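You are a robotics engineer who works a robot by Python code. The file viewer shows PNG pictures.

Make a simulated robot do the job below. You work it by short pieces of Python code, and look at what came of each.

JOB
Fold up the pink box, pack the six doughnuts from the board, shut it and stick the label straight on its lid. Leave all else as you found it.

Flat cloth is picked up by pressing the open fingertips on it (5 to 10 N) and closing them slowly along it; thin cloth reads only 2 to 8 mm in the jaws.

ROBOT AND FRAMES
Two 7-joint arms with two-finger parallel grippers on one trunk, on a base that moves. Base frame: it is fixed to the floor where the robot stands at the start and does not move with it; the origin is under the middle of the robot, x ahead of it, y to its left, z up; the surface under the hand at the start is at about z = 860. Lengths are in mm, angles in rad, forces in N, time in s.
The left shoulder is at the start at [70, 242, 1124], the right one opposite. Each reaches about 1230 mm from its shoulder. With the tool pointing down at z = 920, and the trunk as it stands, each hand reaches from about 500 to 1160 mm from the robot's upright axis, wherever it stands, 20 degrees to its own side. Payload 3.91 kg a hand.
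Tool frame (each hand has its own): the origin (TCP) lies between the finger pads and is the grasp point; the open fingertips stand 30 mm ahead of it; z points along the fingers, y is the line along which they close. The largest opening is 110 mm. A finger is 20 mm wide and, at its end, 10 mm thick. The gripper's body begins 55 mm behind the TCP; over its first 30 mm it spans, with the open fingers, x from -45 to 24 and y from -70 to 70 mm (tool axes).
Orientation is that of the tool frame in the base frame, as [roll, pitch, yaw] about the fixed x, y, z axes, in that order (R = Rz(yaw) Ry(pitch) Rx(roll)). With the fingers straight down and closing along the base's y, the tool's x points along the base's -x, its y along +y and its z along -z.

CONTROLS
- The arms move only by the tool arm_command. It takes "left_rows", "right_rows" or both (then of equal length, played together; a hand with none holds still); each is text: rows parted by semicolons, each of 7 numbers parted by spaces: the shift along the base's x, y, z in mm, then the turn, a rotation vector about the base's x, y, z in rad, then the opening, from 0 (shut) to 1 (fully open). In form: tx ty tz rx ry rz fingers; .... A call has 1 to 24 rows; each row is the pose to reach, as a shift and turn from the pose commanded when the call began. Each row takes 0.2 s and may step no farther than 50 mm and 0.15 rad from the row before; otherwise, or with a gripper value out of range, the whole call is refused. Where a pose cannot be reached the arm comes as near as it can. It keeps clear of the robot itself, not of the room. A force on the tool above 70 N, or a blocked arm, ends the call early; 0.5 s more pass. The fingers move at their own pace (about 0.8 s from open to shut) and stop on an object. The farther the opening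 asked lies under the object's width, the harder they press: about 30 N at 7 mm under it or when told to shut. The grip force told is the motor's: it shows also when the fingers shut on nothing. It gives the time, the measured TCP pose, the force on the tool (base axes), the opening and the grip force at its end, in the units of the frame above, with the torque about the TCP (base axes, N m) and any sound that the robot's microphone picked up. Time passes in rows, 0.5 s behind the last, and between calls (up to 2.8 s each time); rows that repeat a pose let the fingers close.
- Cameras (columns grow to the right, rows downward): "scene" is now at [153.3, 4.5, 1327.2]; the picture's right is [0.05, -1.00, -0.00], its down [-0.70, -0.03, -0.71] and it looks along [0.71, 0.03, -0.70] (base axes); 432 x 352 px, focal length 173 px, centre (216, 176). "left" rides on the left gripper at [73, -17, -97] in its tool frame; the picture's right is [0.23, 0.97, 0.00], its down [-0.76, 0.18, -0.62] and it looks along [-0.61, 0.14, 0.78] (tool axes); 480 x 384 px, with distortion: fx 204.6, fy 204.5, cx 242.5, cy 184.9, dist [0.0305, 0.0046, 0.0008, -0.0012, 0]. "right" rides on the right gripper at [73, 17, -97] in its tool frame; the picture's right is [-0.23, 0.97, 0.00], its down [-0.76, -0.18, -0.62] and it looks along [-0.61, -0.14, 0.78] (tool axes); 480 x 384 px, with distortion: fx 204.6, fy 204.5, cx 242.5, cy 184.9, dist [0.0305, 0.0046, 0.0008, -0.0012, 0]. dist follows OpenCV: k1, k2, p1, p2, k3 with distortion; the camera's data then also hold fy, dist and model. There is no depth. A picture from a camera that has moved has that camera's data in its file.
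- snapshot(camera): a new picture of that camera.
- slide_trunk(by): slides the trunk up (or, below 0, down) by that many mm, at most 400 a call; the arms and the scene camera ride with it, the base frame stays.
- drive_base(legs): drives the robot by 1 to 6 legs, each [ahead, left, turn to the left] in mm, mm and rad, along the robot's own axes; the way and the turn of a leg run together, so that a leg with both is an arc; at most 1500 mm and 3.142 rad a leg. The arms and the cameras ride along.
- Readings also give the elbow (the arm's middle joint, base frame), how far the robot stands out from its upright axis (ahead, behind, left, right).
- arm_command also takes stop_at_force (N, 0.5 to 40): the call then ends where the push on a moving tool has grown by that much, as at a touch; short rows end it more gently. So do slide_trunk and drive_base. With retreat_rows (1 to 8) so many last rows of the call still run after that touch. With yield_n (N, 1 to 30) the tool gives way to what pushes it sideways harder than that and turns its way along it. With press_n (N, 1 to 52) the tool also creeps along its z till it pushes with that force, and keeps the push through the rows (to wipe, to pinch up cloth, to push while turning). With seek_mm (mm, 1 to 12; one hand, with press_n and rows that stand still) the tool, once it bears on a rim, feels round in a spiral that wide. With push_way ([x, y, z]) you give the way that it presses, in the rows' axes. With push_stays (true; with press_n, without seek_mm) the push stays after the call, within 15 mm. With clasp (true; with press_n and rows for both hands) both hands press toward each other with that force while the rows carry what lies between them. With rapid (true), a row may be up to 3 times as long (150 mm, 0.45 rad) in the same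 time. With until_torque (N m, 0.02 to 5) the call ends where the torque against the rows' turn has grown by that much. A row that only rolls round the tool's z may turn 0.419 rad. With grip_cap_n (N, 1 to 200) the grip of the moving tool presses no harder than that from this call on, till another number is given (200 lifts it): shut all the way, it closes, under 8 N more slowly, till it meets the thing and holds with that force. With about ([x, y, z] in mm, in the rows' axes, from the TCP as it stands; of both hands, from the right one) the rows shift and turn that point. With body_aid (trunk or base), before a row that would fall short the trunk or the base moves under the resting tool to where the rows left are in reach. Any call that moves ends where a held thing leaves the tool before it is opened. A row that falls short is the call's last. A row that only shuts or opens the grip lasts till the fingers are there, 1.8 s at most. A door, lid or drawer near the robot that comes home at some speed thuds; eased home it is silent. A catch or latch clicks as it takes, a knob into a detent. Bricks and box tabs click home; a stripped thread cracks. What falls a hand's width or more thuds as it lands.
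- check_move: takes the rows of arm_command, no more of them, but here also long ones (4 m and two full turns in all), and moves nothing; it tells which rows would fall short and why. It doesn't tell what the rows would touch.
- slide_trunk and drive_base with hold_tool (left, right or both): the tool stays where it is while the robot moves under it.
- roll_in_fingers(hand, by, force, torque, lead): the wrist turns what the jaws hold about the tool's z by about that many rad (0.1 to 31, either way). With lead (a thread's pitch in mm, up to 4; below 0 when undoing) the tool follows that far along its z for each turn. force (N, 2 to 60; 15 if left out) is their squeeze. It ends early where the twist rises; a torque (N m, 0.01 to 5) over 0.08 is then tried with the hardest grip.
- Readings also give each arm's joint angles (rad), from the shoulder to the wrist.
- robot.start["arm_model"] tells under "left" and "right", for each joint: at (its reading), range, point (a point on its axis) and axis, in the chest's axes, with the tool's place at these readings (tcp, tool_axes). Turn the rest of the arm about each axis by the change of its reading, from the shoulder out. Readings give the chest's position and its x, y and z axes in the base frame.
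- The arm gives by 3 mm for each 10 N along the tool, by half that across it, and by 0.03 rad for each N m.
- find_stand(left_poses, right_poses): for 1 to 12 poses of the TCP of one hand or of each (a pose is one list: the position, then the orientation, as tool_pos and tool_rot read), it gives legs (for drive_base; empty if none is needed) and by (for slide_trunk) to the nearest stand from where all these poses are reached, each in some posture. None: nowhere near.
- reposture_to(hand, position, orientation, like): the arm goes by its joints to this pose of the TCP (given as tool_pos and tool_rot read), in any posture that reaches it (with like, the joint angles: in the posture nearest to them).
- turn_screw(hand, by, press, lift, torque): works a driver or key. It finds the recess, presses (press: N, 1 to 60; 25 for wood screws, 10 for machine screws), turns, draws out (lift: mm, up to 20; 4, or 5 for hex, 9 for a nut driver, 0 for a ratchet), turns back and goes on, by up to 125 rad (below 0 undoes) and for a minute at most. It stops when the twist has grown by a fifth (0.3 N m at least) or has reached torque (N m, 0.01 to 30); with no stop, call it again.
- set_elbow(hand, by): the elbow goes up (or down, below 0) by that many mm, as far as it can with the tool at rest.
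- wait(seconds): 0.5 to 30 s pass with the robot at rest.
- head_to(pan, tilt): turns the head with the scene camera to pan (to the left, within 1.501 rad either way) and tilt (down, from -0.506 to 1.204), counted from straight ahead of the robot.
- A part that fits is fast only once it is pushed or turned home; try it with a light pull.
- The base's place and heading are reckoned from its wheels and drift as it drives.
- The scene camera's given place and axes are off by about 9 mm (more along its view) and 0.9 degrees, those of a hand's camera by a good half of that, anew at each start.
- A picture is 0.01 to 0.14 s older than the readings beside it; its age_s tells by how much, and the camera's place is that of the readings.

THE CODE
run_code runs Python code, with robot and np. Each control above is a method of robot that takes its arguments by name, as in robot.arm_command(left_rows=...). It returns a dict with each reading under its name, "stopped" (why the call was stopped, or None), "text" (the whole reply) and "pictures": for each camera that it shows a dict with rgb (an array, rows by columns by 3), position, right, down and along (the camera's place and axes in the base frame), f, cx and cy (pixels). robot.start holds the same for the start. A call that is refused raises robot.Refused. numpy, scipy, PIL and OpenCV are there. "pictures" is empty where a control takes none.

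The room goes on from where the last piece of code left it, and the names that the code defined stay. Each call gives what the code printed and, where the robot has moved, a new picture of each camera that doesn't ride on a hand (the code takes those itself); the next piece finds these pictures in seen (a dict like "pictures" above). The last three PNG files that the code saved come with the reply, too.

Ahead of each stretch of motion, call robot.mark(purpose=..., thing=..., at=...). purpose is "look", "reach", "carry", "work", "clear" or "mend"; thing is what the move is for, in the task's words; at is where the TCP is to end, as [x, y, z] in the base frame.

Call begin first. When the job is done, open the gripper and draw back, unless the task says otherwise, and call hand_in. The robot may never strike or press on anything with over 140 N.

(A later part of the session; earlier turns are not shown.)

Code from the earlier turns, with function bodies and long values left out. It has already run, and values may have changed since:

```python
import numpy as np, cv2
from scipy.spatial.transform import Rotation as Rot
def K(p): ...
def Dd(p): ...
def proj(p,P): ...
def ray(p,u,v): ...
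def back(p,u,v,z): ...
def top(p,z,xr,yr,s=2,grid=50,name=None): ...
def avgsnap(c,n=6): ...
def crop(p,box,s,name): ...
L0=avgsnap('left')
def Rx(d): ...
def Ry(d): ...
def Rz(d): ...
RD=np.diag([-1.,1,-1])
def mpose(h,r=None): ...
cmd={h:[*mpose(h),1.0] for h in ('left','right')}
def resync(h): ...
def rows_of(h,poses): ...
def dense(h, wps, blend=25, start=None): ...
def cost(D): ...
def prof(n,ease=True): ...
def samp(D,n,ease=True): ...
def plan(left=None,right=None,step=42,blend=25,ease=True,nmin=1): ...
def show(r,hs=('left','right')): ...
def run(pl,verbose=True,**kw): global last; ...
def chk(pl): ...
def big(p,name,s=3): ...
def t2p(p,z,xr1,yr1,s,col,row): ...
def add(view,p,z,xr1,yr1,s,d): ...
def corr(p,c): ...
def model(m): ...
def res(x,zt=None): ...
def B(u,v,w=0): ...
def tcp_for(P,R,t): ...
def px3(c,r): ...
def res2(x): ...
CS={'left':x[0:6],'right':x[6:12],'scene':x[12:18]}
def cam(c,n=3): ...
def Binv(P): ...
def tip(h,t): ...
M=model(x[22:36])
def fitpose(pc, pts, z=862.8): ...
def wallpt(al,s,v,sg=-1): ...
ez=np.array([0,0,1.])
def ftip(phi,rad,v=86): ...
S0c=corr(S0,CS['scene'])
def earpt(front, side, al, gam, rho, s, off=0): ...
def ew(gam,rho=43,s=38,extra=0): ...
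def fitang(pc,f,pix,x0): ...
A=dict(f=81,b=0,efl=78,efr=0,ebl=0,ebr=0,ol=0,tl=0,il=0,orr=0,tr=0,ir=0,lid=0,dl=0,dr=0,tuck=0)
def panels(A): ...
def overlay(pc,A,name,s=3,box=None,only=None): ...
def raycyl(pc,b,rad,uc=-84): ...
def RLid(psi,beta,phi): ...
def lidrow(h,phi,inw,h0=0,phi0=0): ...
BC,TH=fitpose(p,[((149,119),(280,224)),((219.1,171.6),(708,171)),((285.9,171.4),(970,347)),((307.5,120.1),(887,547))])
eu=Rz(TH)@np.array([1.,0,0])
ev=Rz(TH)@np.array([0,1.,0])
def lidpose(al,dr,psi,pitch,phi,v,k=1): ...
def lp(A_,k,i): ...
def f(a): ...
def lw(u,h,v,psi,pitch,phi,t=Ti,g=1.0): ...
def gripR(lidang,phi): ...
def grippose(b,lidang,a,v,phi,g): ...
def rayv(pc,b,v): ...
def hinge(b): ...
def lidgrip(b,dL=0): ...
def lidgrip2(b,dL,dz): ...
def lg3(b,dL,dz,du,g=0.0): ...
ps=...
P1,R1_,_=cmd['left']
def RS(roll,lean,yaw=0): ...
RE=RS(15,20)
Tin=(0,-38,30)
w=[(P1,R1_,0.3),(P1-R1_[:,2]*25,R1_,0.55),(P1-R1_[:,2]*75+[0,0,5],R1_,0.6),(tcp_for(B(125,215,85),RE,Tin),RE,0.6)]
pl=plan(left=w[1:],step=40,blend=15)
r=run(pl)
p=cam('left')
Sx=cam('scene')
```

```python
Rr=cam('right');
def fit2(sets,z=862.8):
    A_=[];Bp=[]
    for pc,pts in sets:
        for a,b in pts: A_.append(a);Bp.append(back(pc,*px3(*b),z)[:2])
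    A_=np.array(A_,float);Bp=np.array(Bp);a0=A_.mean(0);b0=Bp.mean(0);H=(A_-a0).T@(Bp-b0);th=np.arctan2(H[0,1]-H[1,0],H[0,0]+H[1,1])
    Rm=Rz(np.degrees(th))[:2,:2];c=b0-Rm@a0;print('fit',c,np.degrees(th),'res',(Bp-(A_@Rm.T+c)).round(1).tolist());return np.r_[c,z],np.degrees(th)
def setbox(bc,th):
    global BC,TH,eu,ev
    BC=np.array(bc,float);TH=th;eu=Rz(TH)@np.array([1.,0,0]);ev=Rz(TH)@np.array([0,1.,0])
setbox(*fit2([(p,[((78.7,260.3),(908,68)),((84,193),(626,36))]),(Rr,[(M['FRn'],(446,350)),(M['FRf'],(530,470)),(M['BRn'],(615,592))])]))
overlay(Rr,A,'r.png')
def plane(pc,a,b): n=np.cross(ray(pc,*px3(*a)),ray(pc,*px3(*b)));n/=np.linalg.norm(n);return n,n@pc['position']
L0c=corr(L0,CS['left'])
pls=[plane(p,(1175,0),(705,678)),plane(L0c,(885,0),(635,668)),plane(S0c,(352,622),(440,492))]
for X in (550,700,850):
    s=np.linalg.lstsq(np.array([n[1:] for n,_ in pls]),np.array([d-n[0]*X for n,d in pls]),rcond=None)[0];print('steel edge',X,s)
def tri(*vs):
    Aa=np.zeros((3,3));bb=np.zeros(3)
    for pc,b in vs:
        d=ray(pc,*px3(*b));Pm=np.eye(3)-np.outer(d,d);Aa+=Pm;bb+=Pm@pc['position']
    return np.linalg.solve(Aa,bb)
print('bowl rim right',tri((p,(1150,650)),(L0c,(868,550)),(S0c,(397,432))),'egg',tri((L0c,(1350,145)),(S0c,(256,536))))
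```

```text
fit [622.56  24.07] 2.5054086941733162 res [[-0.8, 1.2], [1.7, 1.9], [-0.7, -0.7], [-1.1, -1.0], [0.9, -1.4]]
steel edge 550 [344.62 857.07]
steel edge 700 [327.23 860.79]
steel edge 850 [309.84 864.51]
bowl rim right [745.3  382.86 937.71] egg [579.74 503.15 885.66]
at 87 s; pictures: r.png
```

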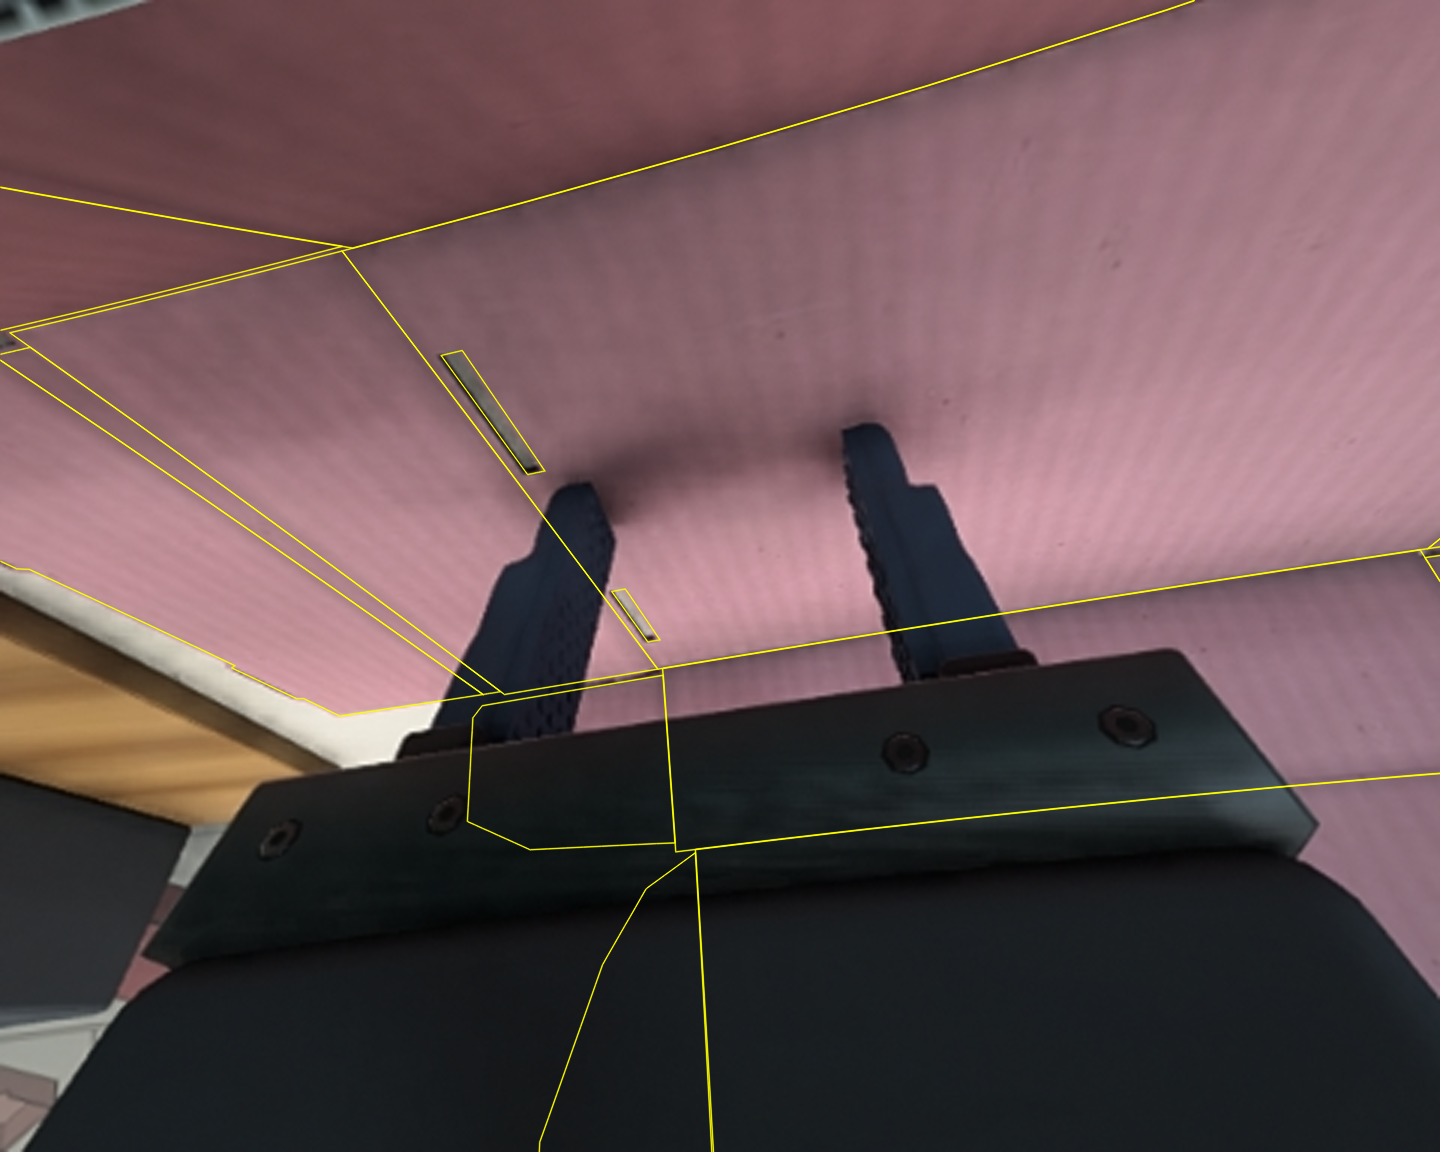

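```python
resync('left')
Tc=(0,-38,15)
def bw(gam,rho,s,roll,extra=0,lean=20):
    g=np.radians(gam);R=RS(roll,lean)
    return (tcp_for(B(*earpt(-1,1,76,gam,rho,s,5*abs(np.sin(g))+10.6*abs(np.cos(g))+2+extra)),R,Tc),R,0.6)
w=[bw(-14,72,75,15,14),bw(-12,66,44,15,8),bw(5,64,44,15),bw(25,62,44,13),bw(45,58,44,10),bw(65,54,44,7),bw(85,52,44,4),bw(105,51,44,2),bw(125,50,44,0),bw(143,50,44,0),bw(158,50,44,0)]
for q in w: print(Binv(q[0]+q[1]@np.array([0,-38,30])),Binv(q[0]+q[1]@np.array([0,38,30])))
pl=plan(left=w,step=22,blend=6);pl['left'].append(pl['left'][-1]);chk(pl)
robot.mark(purpose='work',thing='pink box back left ear (fold in)',at=list(w[-1][0]))
r=run(pl);print(r['left_elbow'])
p=cam('left');A.update(ebl=155);overlay(p,A,'l0.png')
RF=RS(2.5,0)
Tout=(0,33,30)
w=[bw(135,50,52,0),bw(105,52,80,0,lean=15),(tcp_for(B(5,250,95),RS(2.5,6),Tout),RS(2.5,6),0.6),(tcp_for(B(-8,267,60),RF,Tout),RF,0.6),(tcp_for(B(-8,267,9),RF,Tout),RF,0.6)]
pl=plan(left=w,step=32,blend=14);chk(pl)
robot.mark(purpose='reach',thing='pink box left side flap',at=list(w[-1][0]))
r=run(pl);print(r['left_elbow'],Binv(tip('left',Tout)))
p=cam('left');A.update(ebl=78);overlay(p,A,'l.png');Sx=cam('scene');overlay(Sx,A,'s.png',6,(100,60,320,215))
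```

```text
[149.89 185.33  48.49] [156.61 258.74  30.01]
[133.23 182.22  20.69] [139.96 255.63   2.21]
[106.75 187.01  27.3 ] [113.48 260.42   8.81]
[ 86.28 184.62  32.29] [ 92.13 258.67  16.22]
[ 68.84 173.62  36.5 ] [ 73.36 248.47  24.1 ]
[ 56.77 156.97  39.42] [ 59.93 232.41  30.71]
[ 50.17 137.36  41.  ] [ 51.98 213.18  36.02]
[ 49.57 121.52  41.12] [ 50.48 197.48  38.63]
[ 53.26 107.29  40.2 ] [ 53.26 183.29  40.2 ]
[60.14 94.18 38.48] [ 60.14 170.18  38.48]
[69.27 84.77 36.2 ] [ 69.27 160.77  36.2 ]
14 rows: every row is in reach
left pos [674.0, 148.7, 928.2] rot [-3.139, 0.347, -3.094] F [0.8, 0.8, 0.6] T [0.0, 0.0, 0.02] gap 65.7 gf 0.1 q [1.785, 0.829, -1.838, 2.194, 1.271, -1.344, 1.459]
t 89.9 stopped: None | left joints allow a turn about the tool's z of: [4.538, -1.571]
[456.2, 617.6, 1195.4]
9 rows: every row is in reach
left pos [603.0, 258.1, 904.8] rot [-3.1, 0.001, -3.093] F [-0.7, 0.7, 0.3] T [-0.04, -0.02, 0.02] gap 66.1 gf 0.0 q [1.773, 1.07, -1.855, 2.229, 1.592, -1.388, 1.192]
t 92.4 stopped: None | left joints allow a turn about the tool's z of: [4.189, -1.745]
[355.8, 697.8, 1172.3] [ -9.44 266.39  10.65]
at 92 s; pictures: scene, l0.png, l.png, s.png
```

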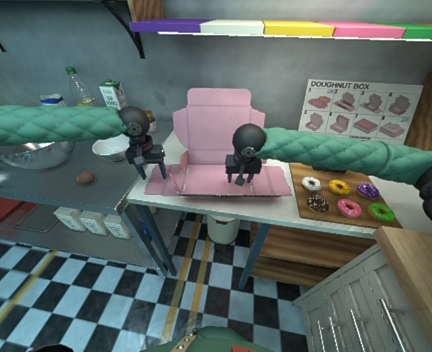

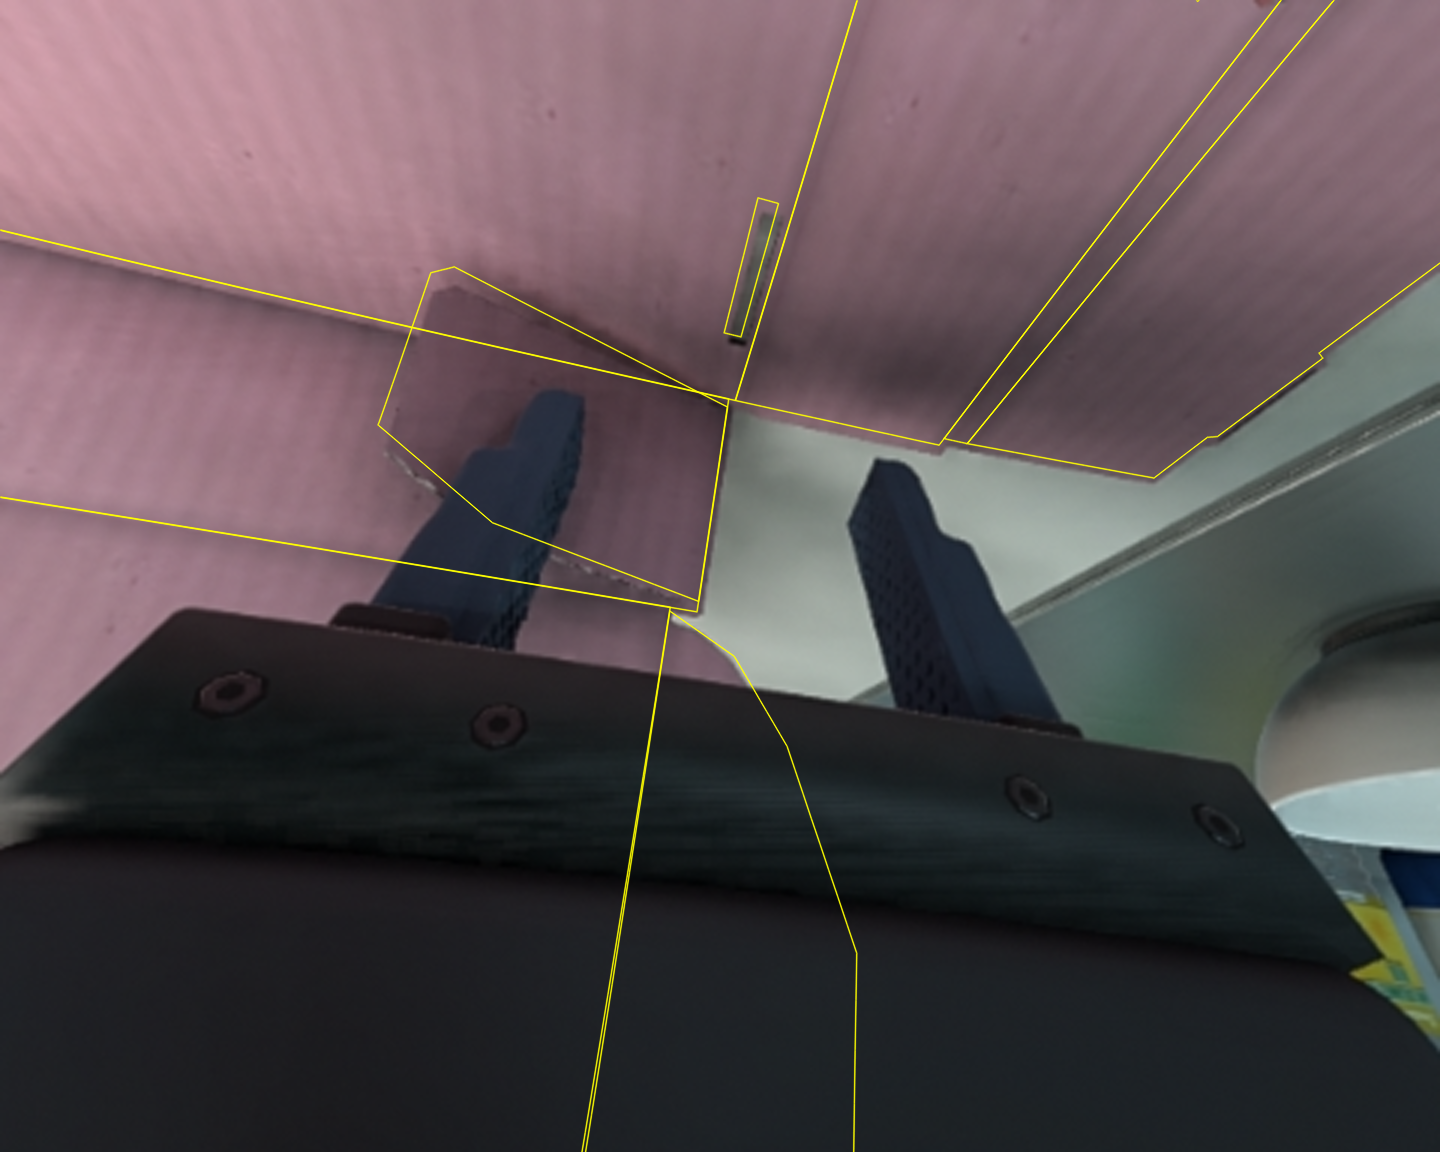

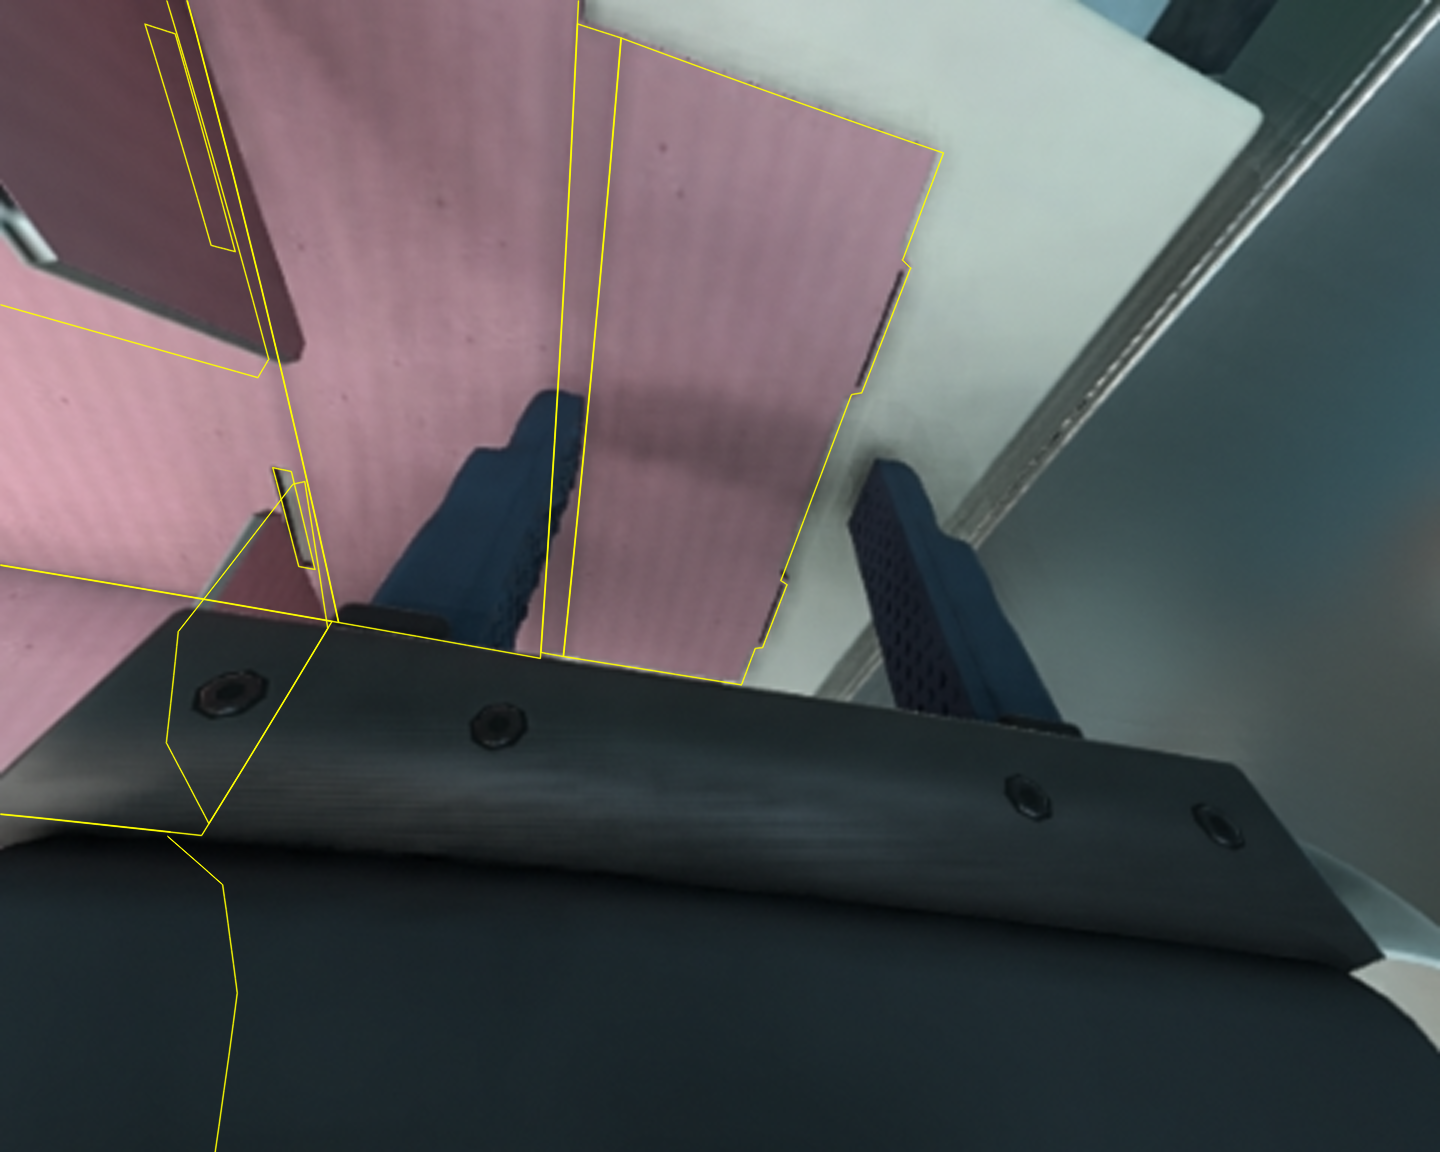

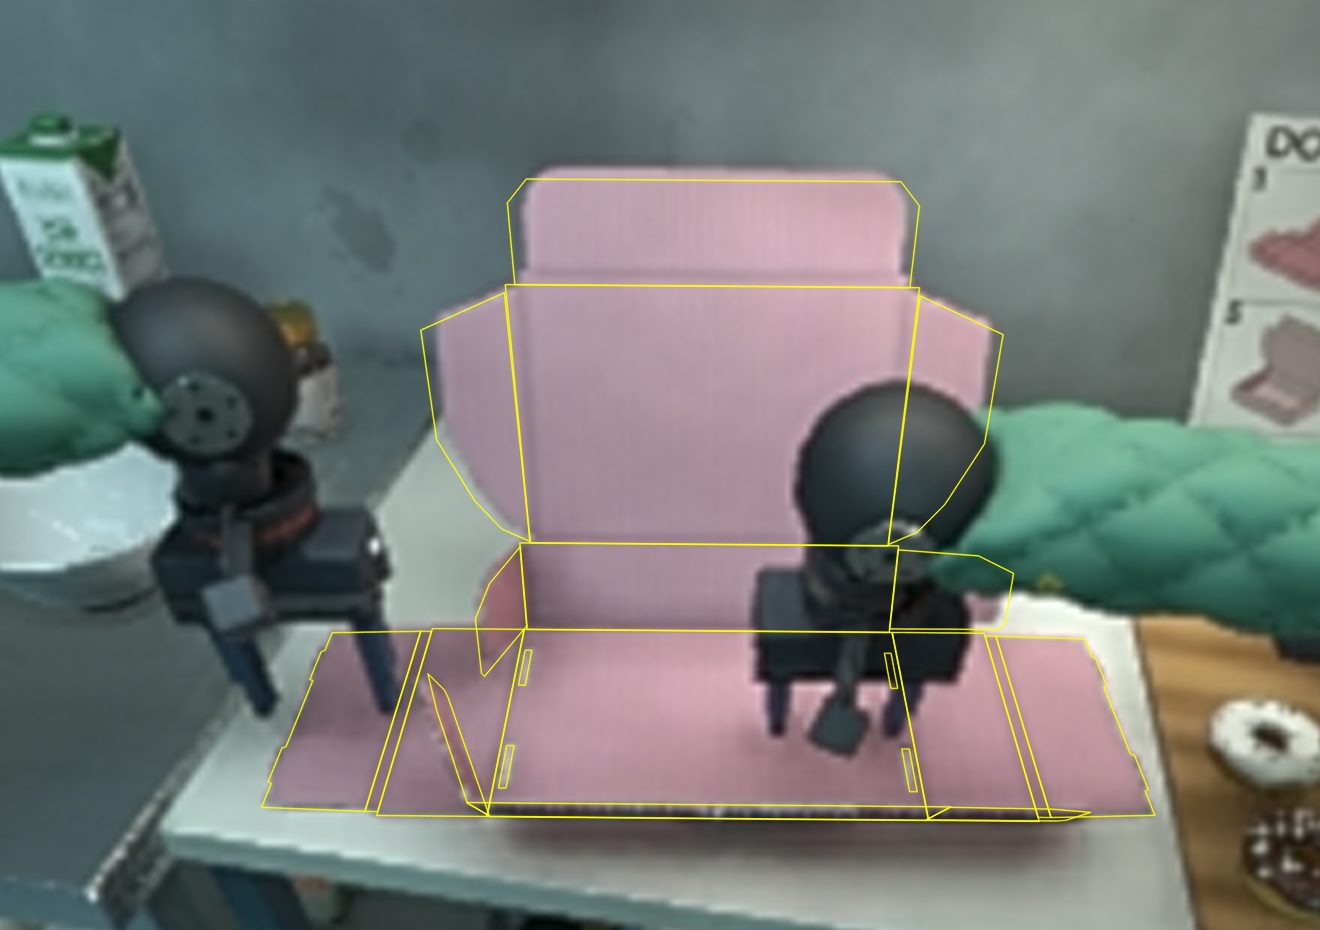

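```python
A.update(b=66,ebl=80,lid=3,f=55,efl=66)
resync('left')
Tk=(10,33,30)
RF=RS(2.5,0,4)
ps=[(tcp_for(B(-12,v_,w_),RF,Tk),RF,0.6) for v_,w_ in ((265,7),(263.5,3.5),(262.5,1.5),(262.5,0),(262.5,-1.5),(262.5,-3),(262.5,-4.5),(262.5,-6))]
r=run({'left':ps},stop_at_force=3,verbose=False)
print(Binv(tip('left',Tk)),Binv(tip('left',(-10,33,30))),Binv(tip('left',(0,-33,30))),r['stopped'])
resync('left');p0,R0_,g=cmd['left']
robot.mark(purpose='work',thing='pink box left side wall (fold up)',at=list(B(0,146,140)))
r=run({'left':[(p0-ev*a-ez*b,R0_,g) for a,b in ((1,0),(2,0.3),(2.5,0.6),(2.5,1),(2.5,1.3))]},press_n=7,push_way=list(-ev))
c=Binv(tip('left',Tk));print(c)
ok=c[1]>255 and np.dot(r['left_force'],ev)>3
if ok:
    resync('left');p0,R0_,g=cmd['left'];c0=tip('left',Tk);ay=R0_[:,1]
    def siderow(h,phi,inw):
        R=Rot.from_rotvec(np.radians(phi)*ay).as_matrix()@R0_
        return (tcp_for(c0+ez*h-ev*(inw+132-np.sqrt(132**2-h*h)),R,Tk),R,0.6)
    ps=[siderow(*a) for a in [(-0.3,0,0.4),(1.5,1,0.6),(4,4,0.7),(7,9,0.8),(10,15,0.9),(13,20,1.0)]]
    print(ps[-1][1][:,2])
    r=run({'left':ps},press_n=7,push_way=list(-ev))
    print(Binv(tip('left',Tk)),Binv(tip('left',(-10,33,30))),r['right_force'],r['right_tool_pos'])
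p=cam('left');overlay(p,A,'l.png')
```

```text
[-11.28 263.9   -1.35] [  8.68 265.24  -1.35] [  3.11 198.78   1.4 ] stopped in row 8 (left hand): the force on the tool changed by as much as was asked; the commanded pose now lies on the row's line, as far along as the tool got
left pos [613.6, 252.4, 891.6] rot [-3.102, 0.003, -3.031] F [-0.6, 6.0, 2.9] T [0.2, -0.01, -0.09] gap 66.7 gf 2.0 q [1.749, 1.04, -1.854, 2.204, 1.571, -1.377, 1.258]
t 95.8 stopped: None | left joints allow a turn about the tool's z of: [4.189, -1.745]
[-10.98 259.56  -2.51]
[-0.33 -0.07 -0.94]
left pos [622.9, 249.1, 898.3] rot [-3.101, -0.348, -3.046] F [-0.1, 6.4, 0.7] T [0.2, 0.01, -0.04] gap 67.0 gf 3.3 q [1.716, 0.977, -1.824, 2.035, 1.911, -1.527, 1.115]
t 97.4 stopped: None | left joints allow a turn about the tool's z of: [4.189, -1.92]
[-11.53 255.47   9.47] [  7.25 256.45   2.65] [0.4, -1.9, 40.7] [608.9, -55.4, 894.7]
at 97 s; pictures: scene, l.png
```

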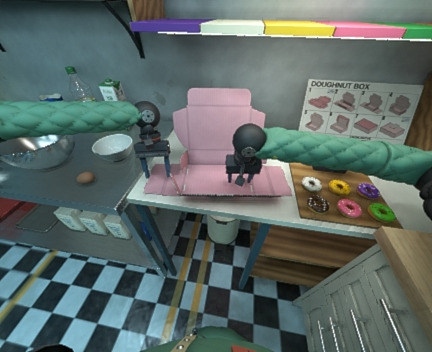

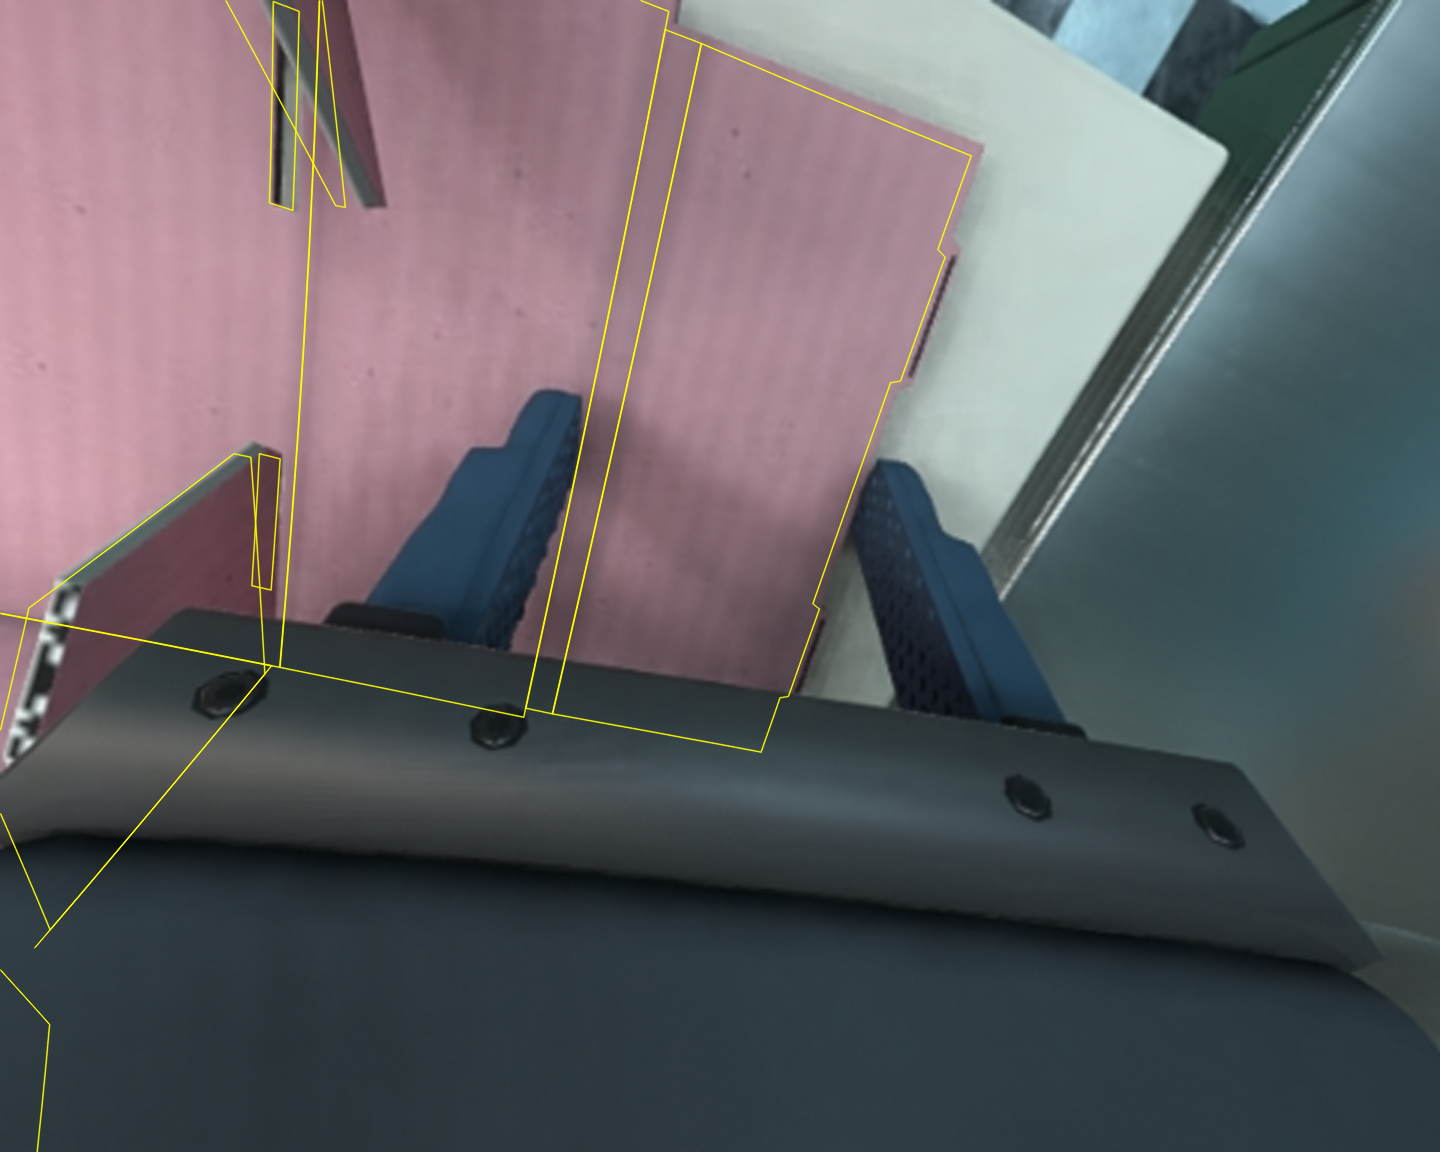

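```python
resync('left');p0,R0_,g=cmd['left'];c=Binv(tip('left',Tk));r0=np.hypot(c[1]-127,c[2]+1);print(r0)
def sidep(al,dr):
    a=np.radians(al);return (tcp_for(B(c[0],127+(r0-dr)*np.cos(a),-1+(r0-dr)*np.sin(a)),R0_,Tk),R0_,0.6)
ps=[sidep(*a) for a in [(7,0.3),(11,0.9),(17,1.8),(24,2.9),(32,4.2),(41,5.8),(50,7.4),(59,9),(66,10.3),(70,11)]]
robot.mark(purpose='work',thing='pink box left side wall (fold up)',at=list(ps[-1][0]))
r=run({'left':ps});print(Binv(tip('left',Tk)),r['left_elbow'])
p=cam('left');A.update(ol=47,tl=22,il=22);overlay(p,A,'l.png');Sx=cam('scene');overlay(Sx,A,'s.png',6,(100,60,320,215))
```

```text
128.89880671094588
left pos [627.8, 163.0, 999.8] rot [-3.094, -0.35, -3.047] F [-0.1, -0.7, -0.2] T [0.0, 0.05, 0.03] gap 65.9 gf 0.0 q [1.815, 0.834, -1.744, 2.014, 2.061, -1.573, 1.253]
t 99.9 stopped: None | left joints allow a turn about the tool's z of: [4.363, -2.094]
[-10.48 169.04 110.8 ] [451.1, 618.2, 1205.9]
at 100 s; pictures: scene, l.png, s.png
```

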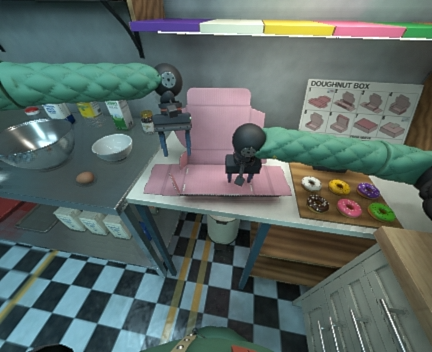

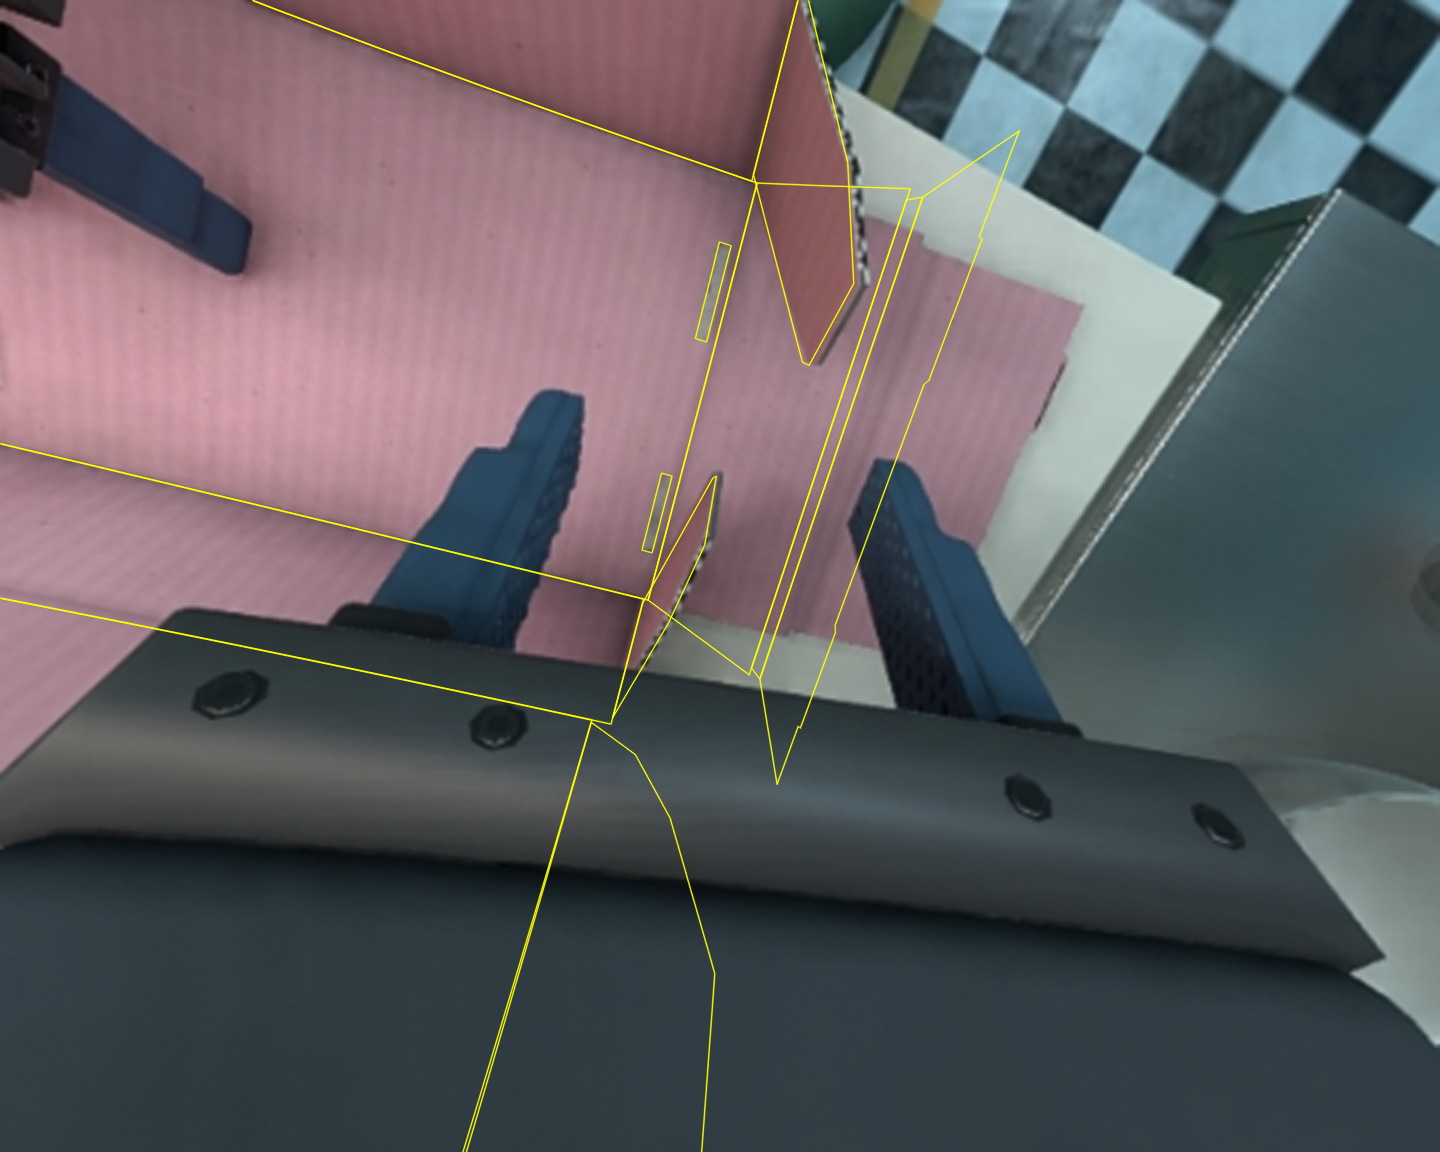

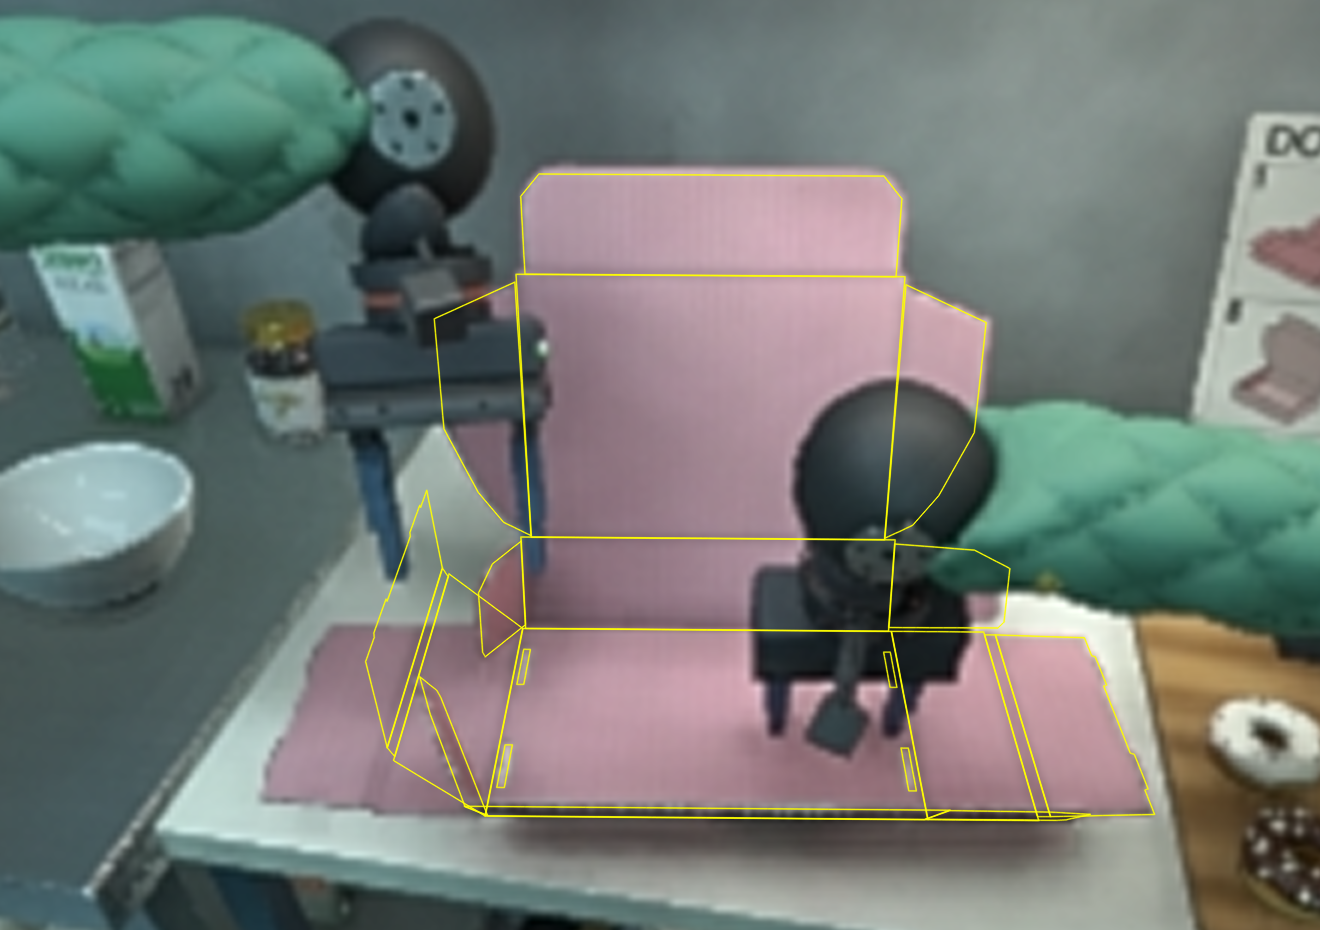

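```python
A.update(ol=0,tl=0,il=0)
resync('left')
RF=RS(2.5,0,4)
w=[(tcp_for(B(-12,240,100),RS(2.5,-8,4),Tk),RS(2.5,-8,4),0.6),(tcp_for(B(-12,264,50),RF,Tk),RF,0.6),(tcp_for(B(-12,263.5,5),RF,Tk),RF,0.6)]
robot.mark(purpose='mend',thing='pink box left side flap',at=list(w[-1][0]))
r=run(plan(left=w,step=32,blend=14),verbose=False);resync('left');print(Binv(tip('left',Tk)))
ps=[(tcp_for(B(-12,v_,w_),RF,Tk),RF,0.6) for v_,w_ in ((263,3),(262.5,1.5),(262.5,0),(262.5,-1.5),(262.5,-3),(262.5,-4.5),(262.5,-6))]
r=run({'left':ps},stop_at_force=3,verbose=False)
print(Binv(tip('left',Tk)),r['stopped'])
resync('left');p0,R0_,g=cmd['left']
robot.mark(purpose='work',thing='pink box left inner wall (fold up)',at=list(B(0,170,70)))
r=run({'left':[(p0-ev*a-ez*b,R0_,g) for a,b in ((1,0),(2,0.3),(2.5,0.6),(2.5,1),(2.5,1.3))]},press_n=8,push_way=list(-ev))
c=Binv(tip('left',Tk));print(c)
ok=c[1]>255 and np.dot(r['left_force'],ev)>3
if ok:
    resync('left');p0,R0_,g=cmd['left'];c0=tip('left',Tk);ay=R0_[:,1]
    ps=[siderow(*a) for a in [(-0.3,0,0.4),(1.5,1,0.6),(4,4,0.8),(7,9,1.0),(10,15,1.3),(13,20,1.6)]]
    r=run({'left':ps},press_n=8,push_way=list(-ev))
    c=Binv(tip('left',Tk));print(c)
    if np.dot(r['left_force'],ev)>3:
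        resync('left');p0,R0_,g=cmd['left'];r0=np.hypot(c[1]-194,c[2]+1);print(r0)
        def sidep(al,dr):
            a=np.radians(al);return (tcp_for(B(c[0],194+(r0-dr)*np.cos(a),-1+(r0-dr)*np.sin(a)),R0_,Tk),R0_,0.6)
        ps=[sidep(*a) for a in [(12,0.7),(16,1.3),(21,1.8),(27,2.3),(34,2.9),(41,3.6),(48,4.5)]]
        r=run({'left':ps});print(Binv(tip('left',Tk)),r['left_elbow'],r['right_tool_pos'])
p=cam('left');A.update(ol=3,tl=25,il=25);overlay(p,A,'l.png')
```

```text
[-13.91 261.5    2.74]
[-11.47 261.66  -1.9 ] stopped in row 7 (left hand): the force on the tool changed by as much as was asked; the commanded pose now lies on the row's line, as far along as the tool got
left pos [613.1, 250.0, 892.3] rot [-3.103, 0.004, -3.026] F [-0.3, 6.7, 2.9] T [0.34, 0.05, -0.05] gap 66.9 gf 3.6 q [1.733, 1.044, -1.836, 2.206, 1.566, -1.384, 1.265]
t 104.8 stopped: None | left joints allow a turn about the tool's z of: [4.189, -1.745]
[-11.71 257.16  -1.79]
left pos [622.9, 251.2, 897.8] rot [-3.1, -0.347, -3.042] F [0.3, 7.2, -0.7] T [0.17, 0.03, -0.16] gap 67.3 gf 3.9 q [1.7, 0.979, -1.806, 2.033, 1.906, -1.532, 1.122]
t 106.5 stopped: None | left joints allow a turn about the tool's z of: [4.189, -1.92]
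[-11.54 257.45   8.92]
64.22436691254339
left pos [624.4, 225.5, 933.3] rot [-3.1, -0.348, -3.039] F [-0.6, 4.3, 1.8] T [0.14, 0.05, -0.05] gap 66.6 gf 2.0 q [1.726, 0.944, -1.77, 2.033, 1.951, -1.56, 1.168]
t 108.4 stopped: None | left joints allow a turn about the tool's z of: [4.189, -1.92]
[-11.28 231.65  44.44] [413.7, 659.2, 1164.8] [608.7, -56.2, 894.7]
at 108 s; pictures: scene, l.png
```

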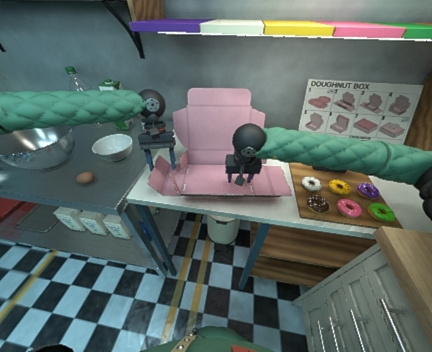

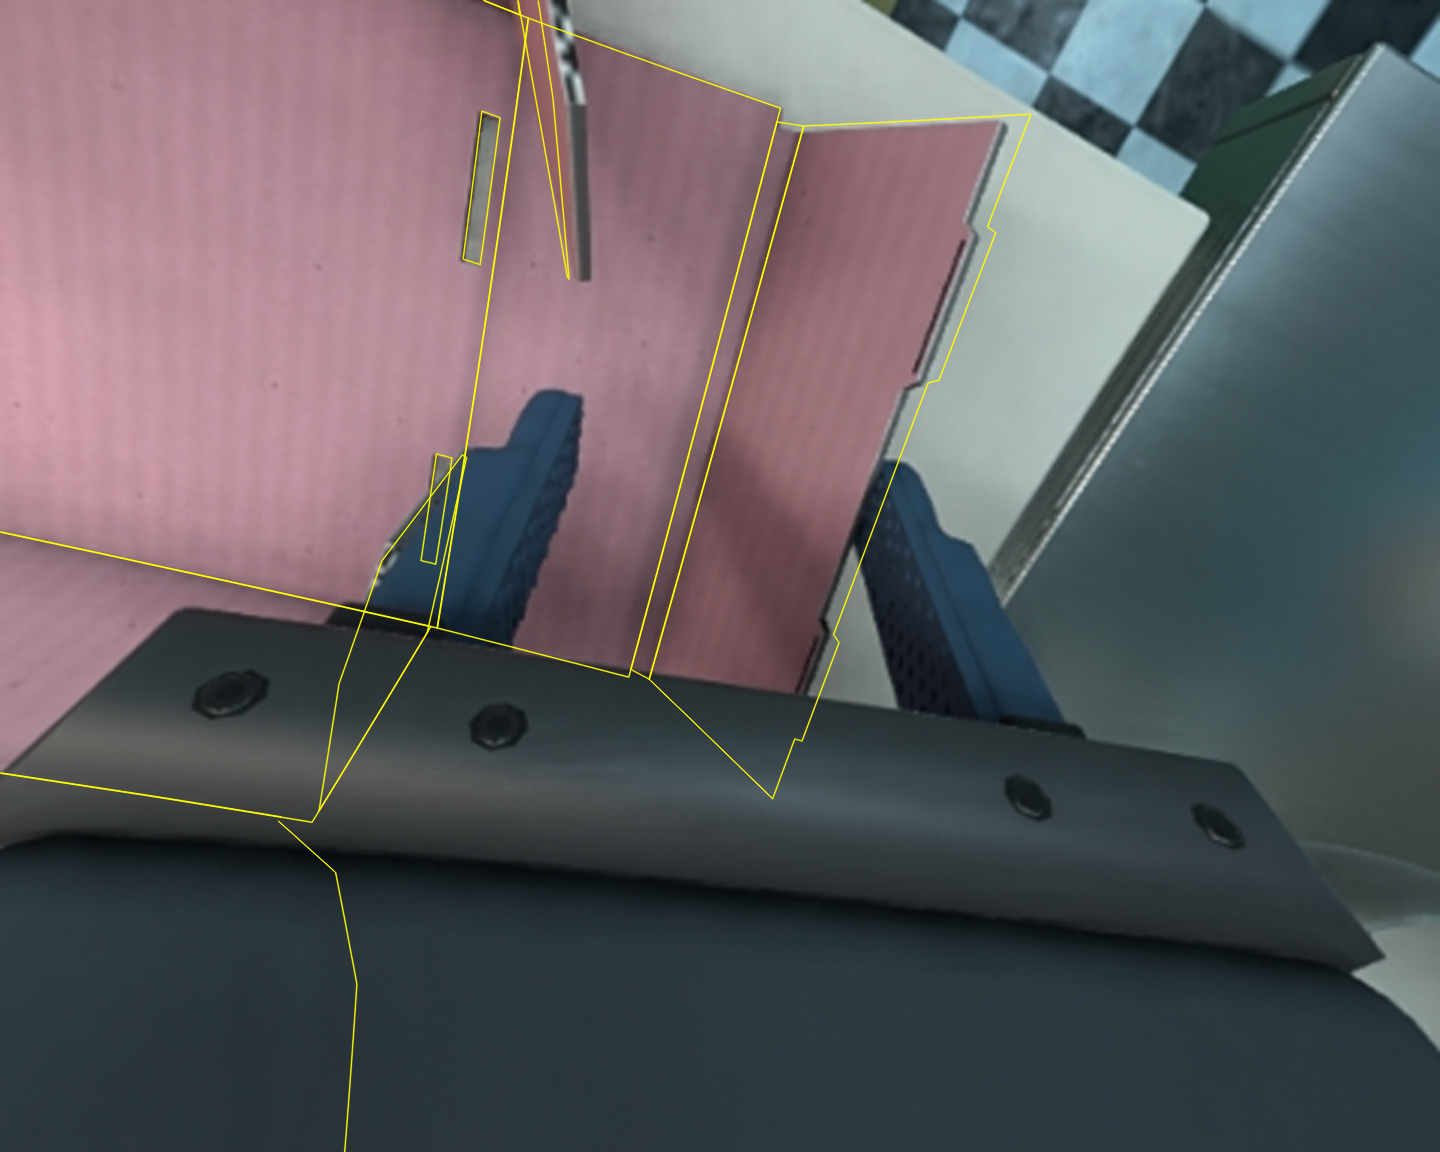

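```python
resync('left');p0,R0_,g=cmd['left']
RV=RS(0,0,0)
tgt=B(0,198,62)
pl=plan(left=[(tgt,RV,0.0)],step=20,nmin=6,ease=False);pl['left'].append((tgt,RV,0.0))
robot.mark(purpose='reach',thing='pink box left inner wall',at=list(tgt))
r=run(pl);c=Binv(mpose('left')[0]);print(c)
p=cam('left');A.update(ol=1,tl=44,il=45);overlay(p,A,'l0.png')
def chain(t1,t3,d,sd=1,split=0.5):
    t2=t1+(t3-t1)*split;dv=lambda a:np.array([0,sd*np.cos(np.radians(a)),np.sin(np.radians(a))])
    return np.array([0,sd*128,-1.])+64*dv(t1)+7.5*dv(t2)+d*dv(t3)
print(chain(1,90,57))
```

```text
left pos [614.3, 220.7, 923.5] rot [-3.138, -0.012, -3.098] F [4.9, 3.3, 2.0] T [0.05, 0.13, 0.12] gap 2.3 gf 30.0 q [1.759, 0.979, -1.794, 2.199, 1.623, -1.454, 1.25]
t 110.0 stopped: None | left joints allow a turn about the tool's z of: [4.189, -1.745]
[  0.34 196.8   60.7 ]
[  0.   197.25  62.47]
at 110 s; pictures: scene, l0.png
```

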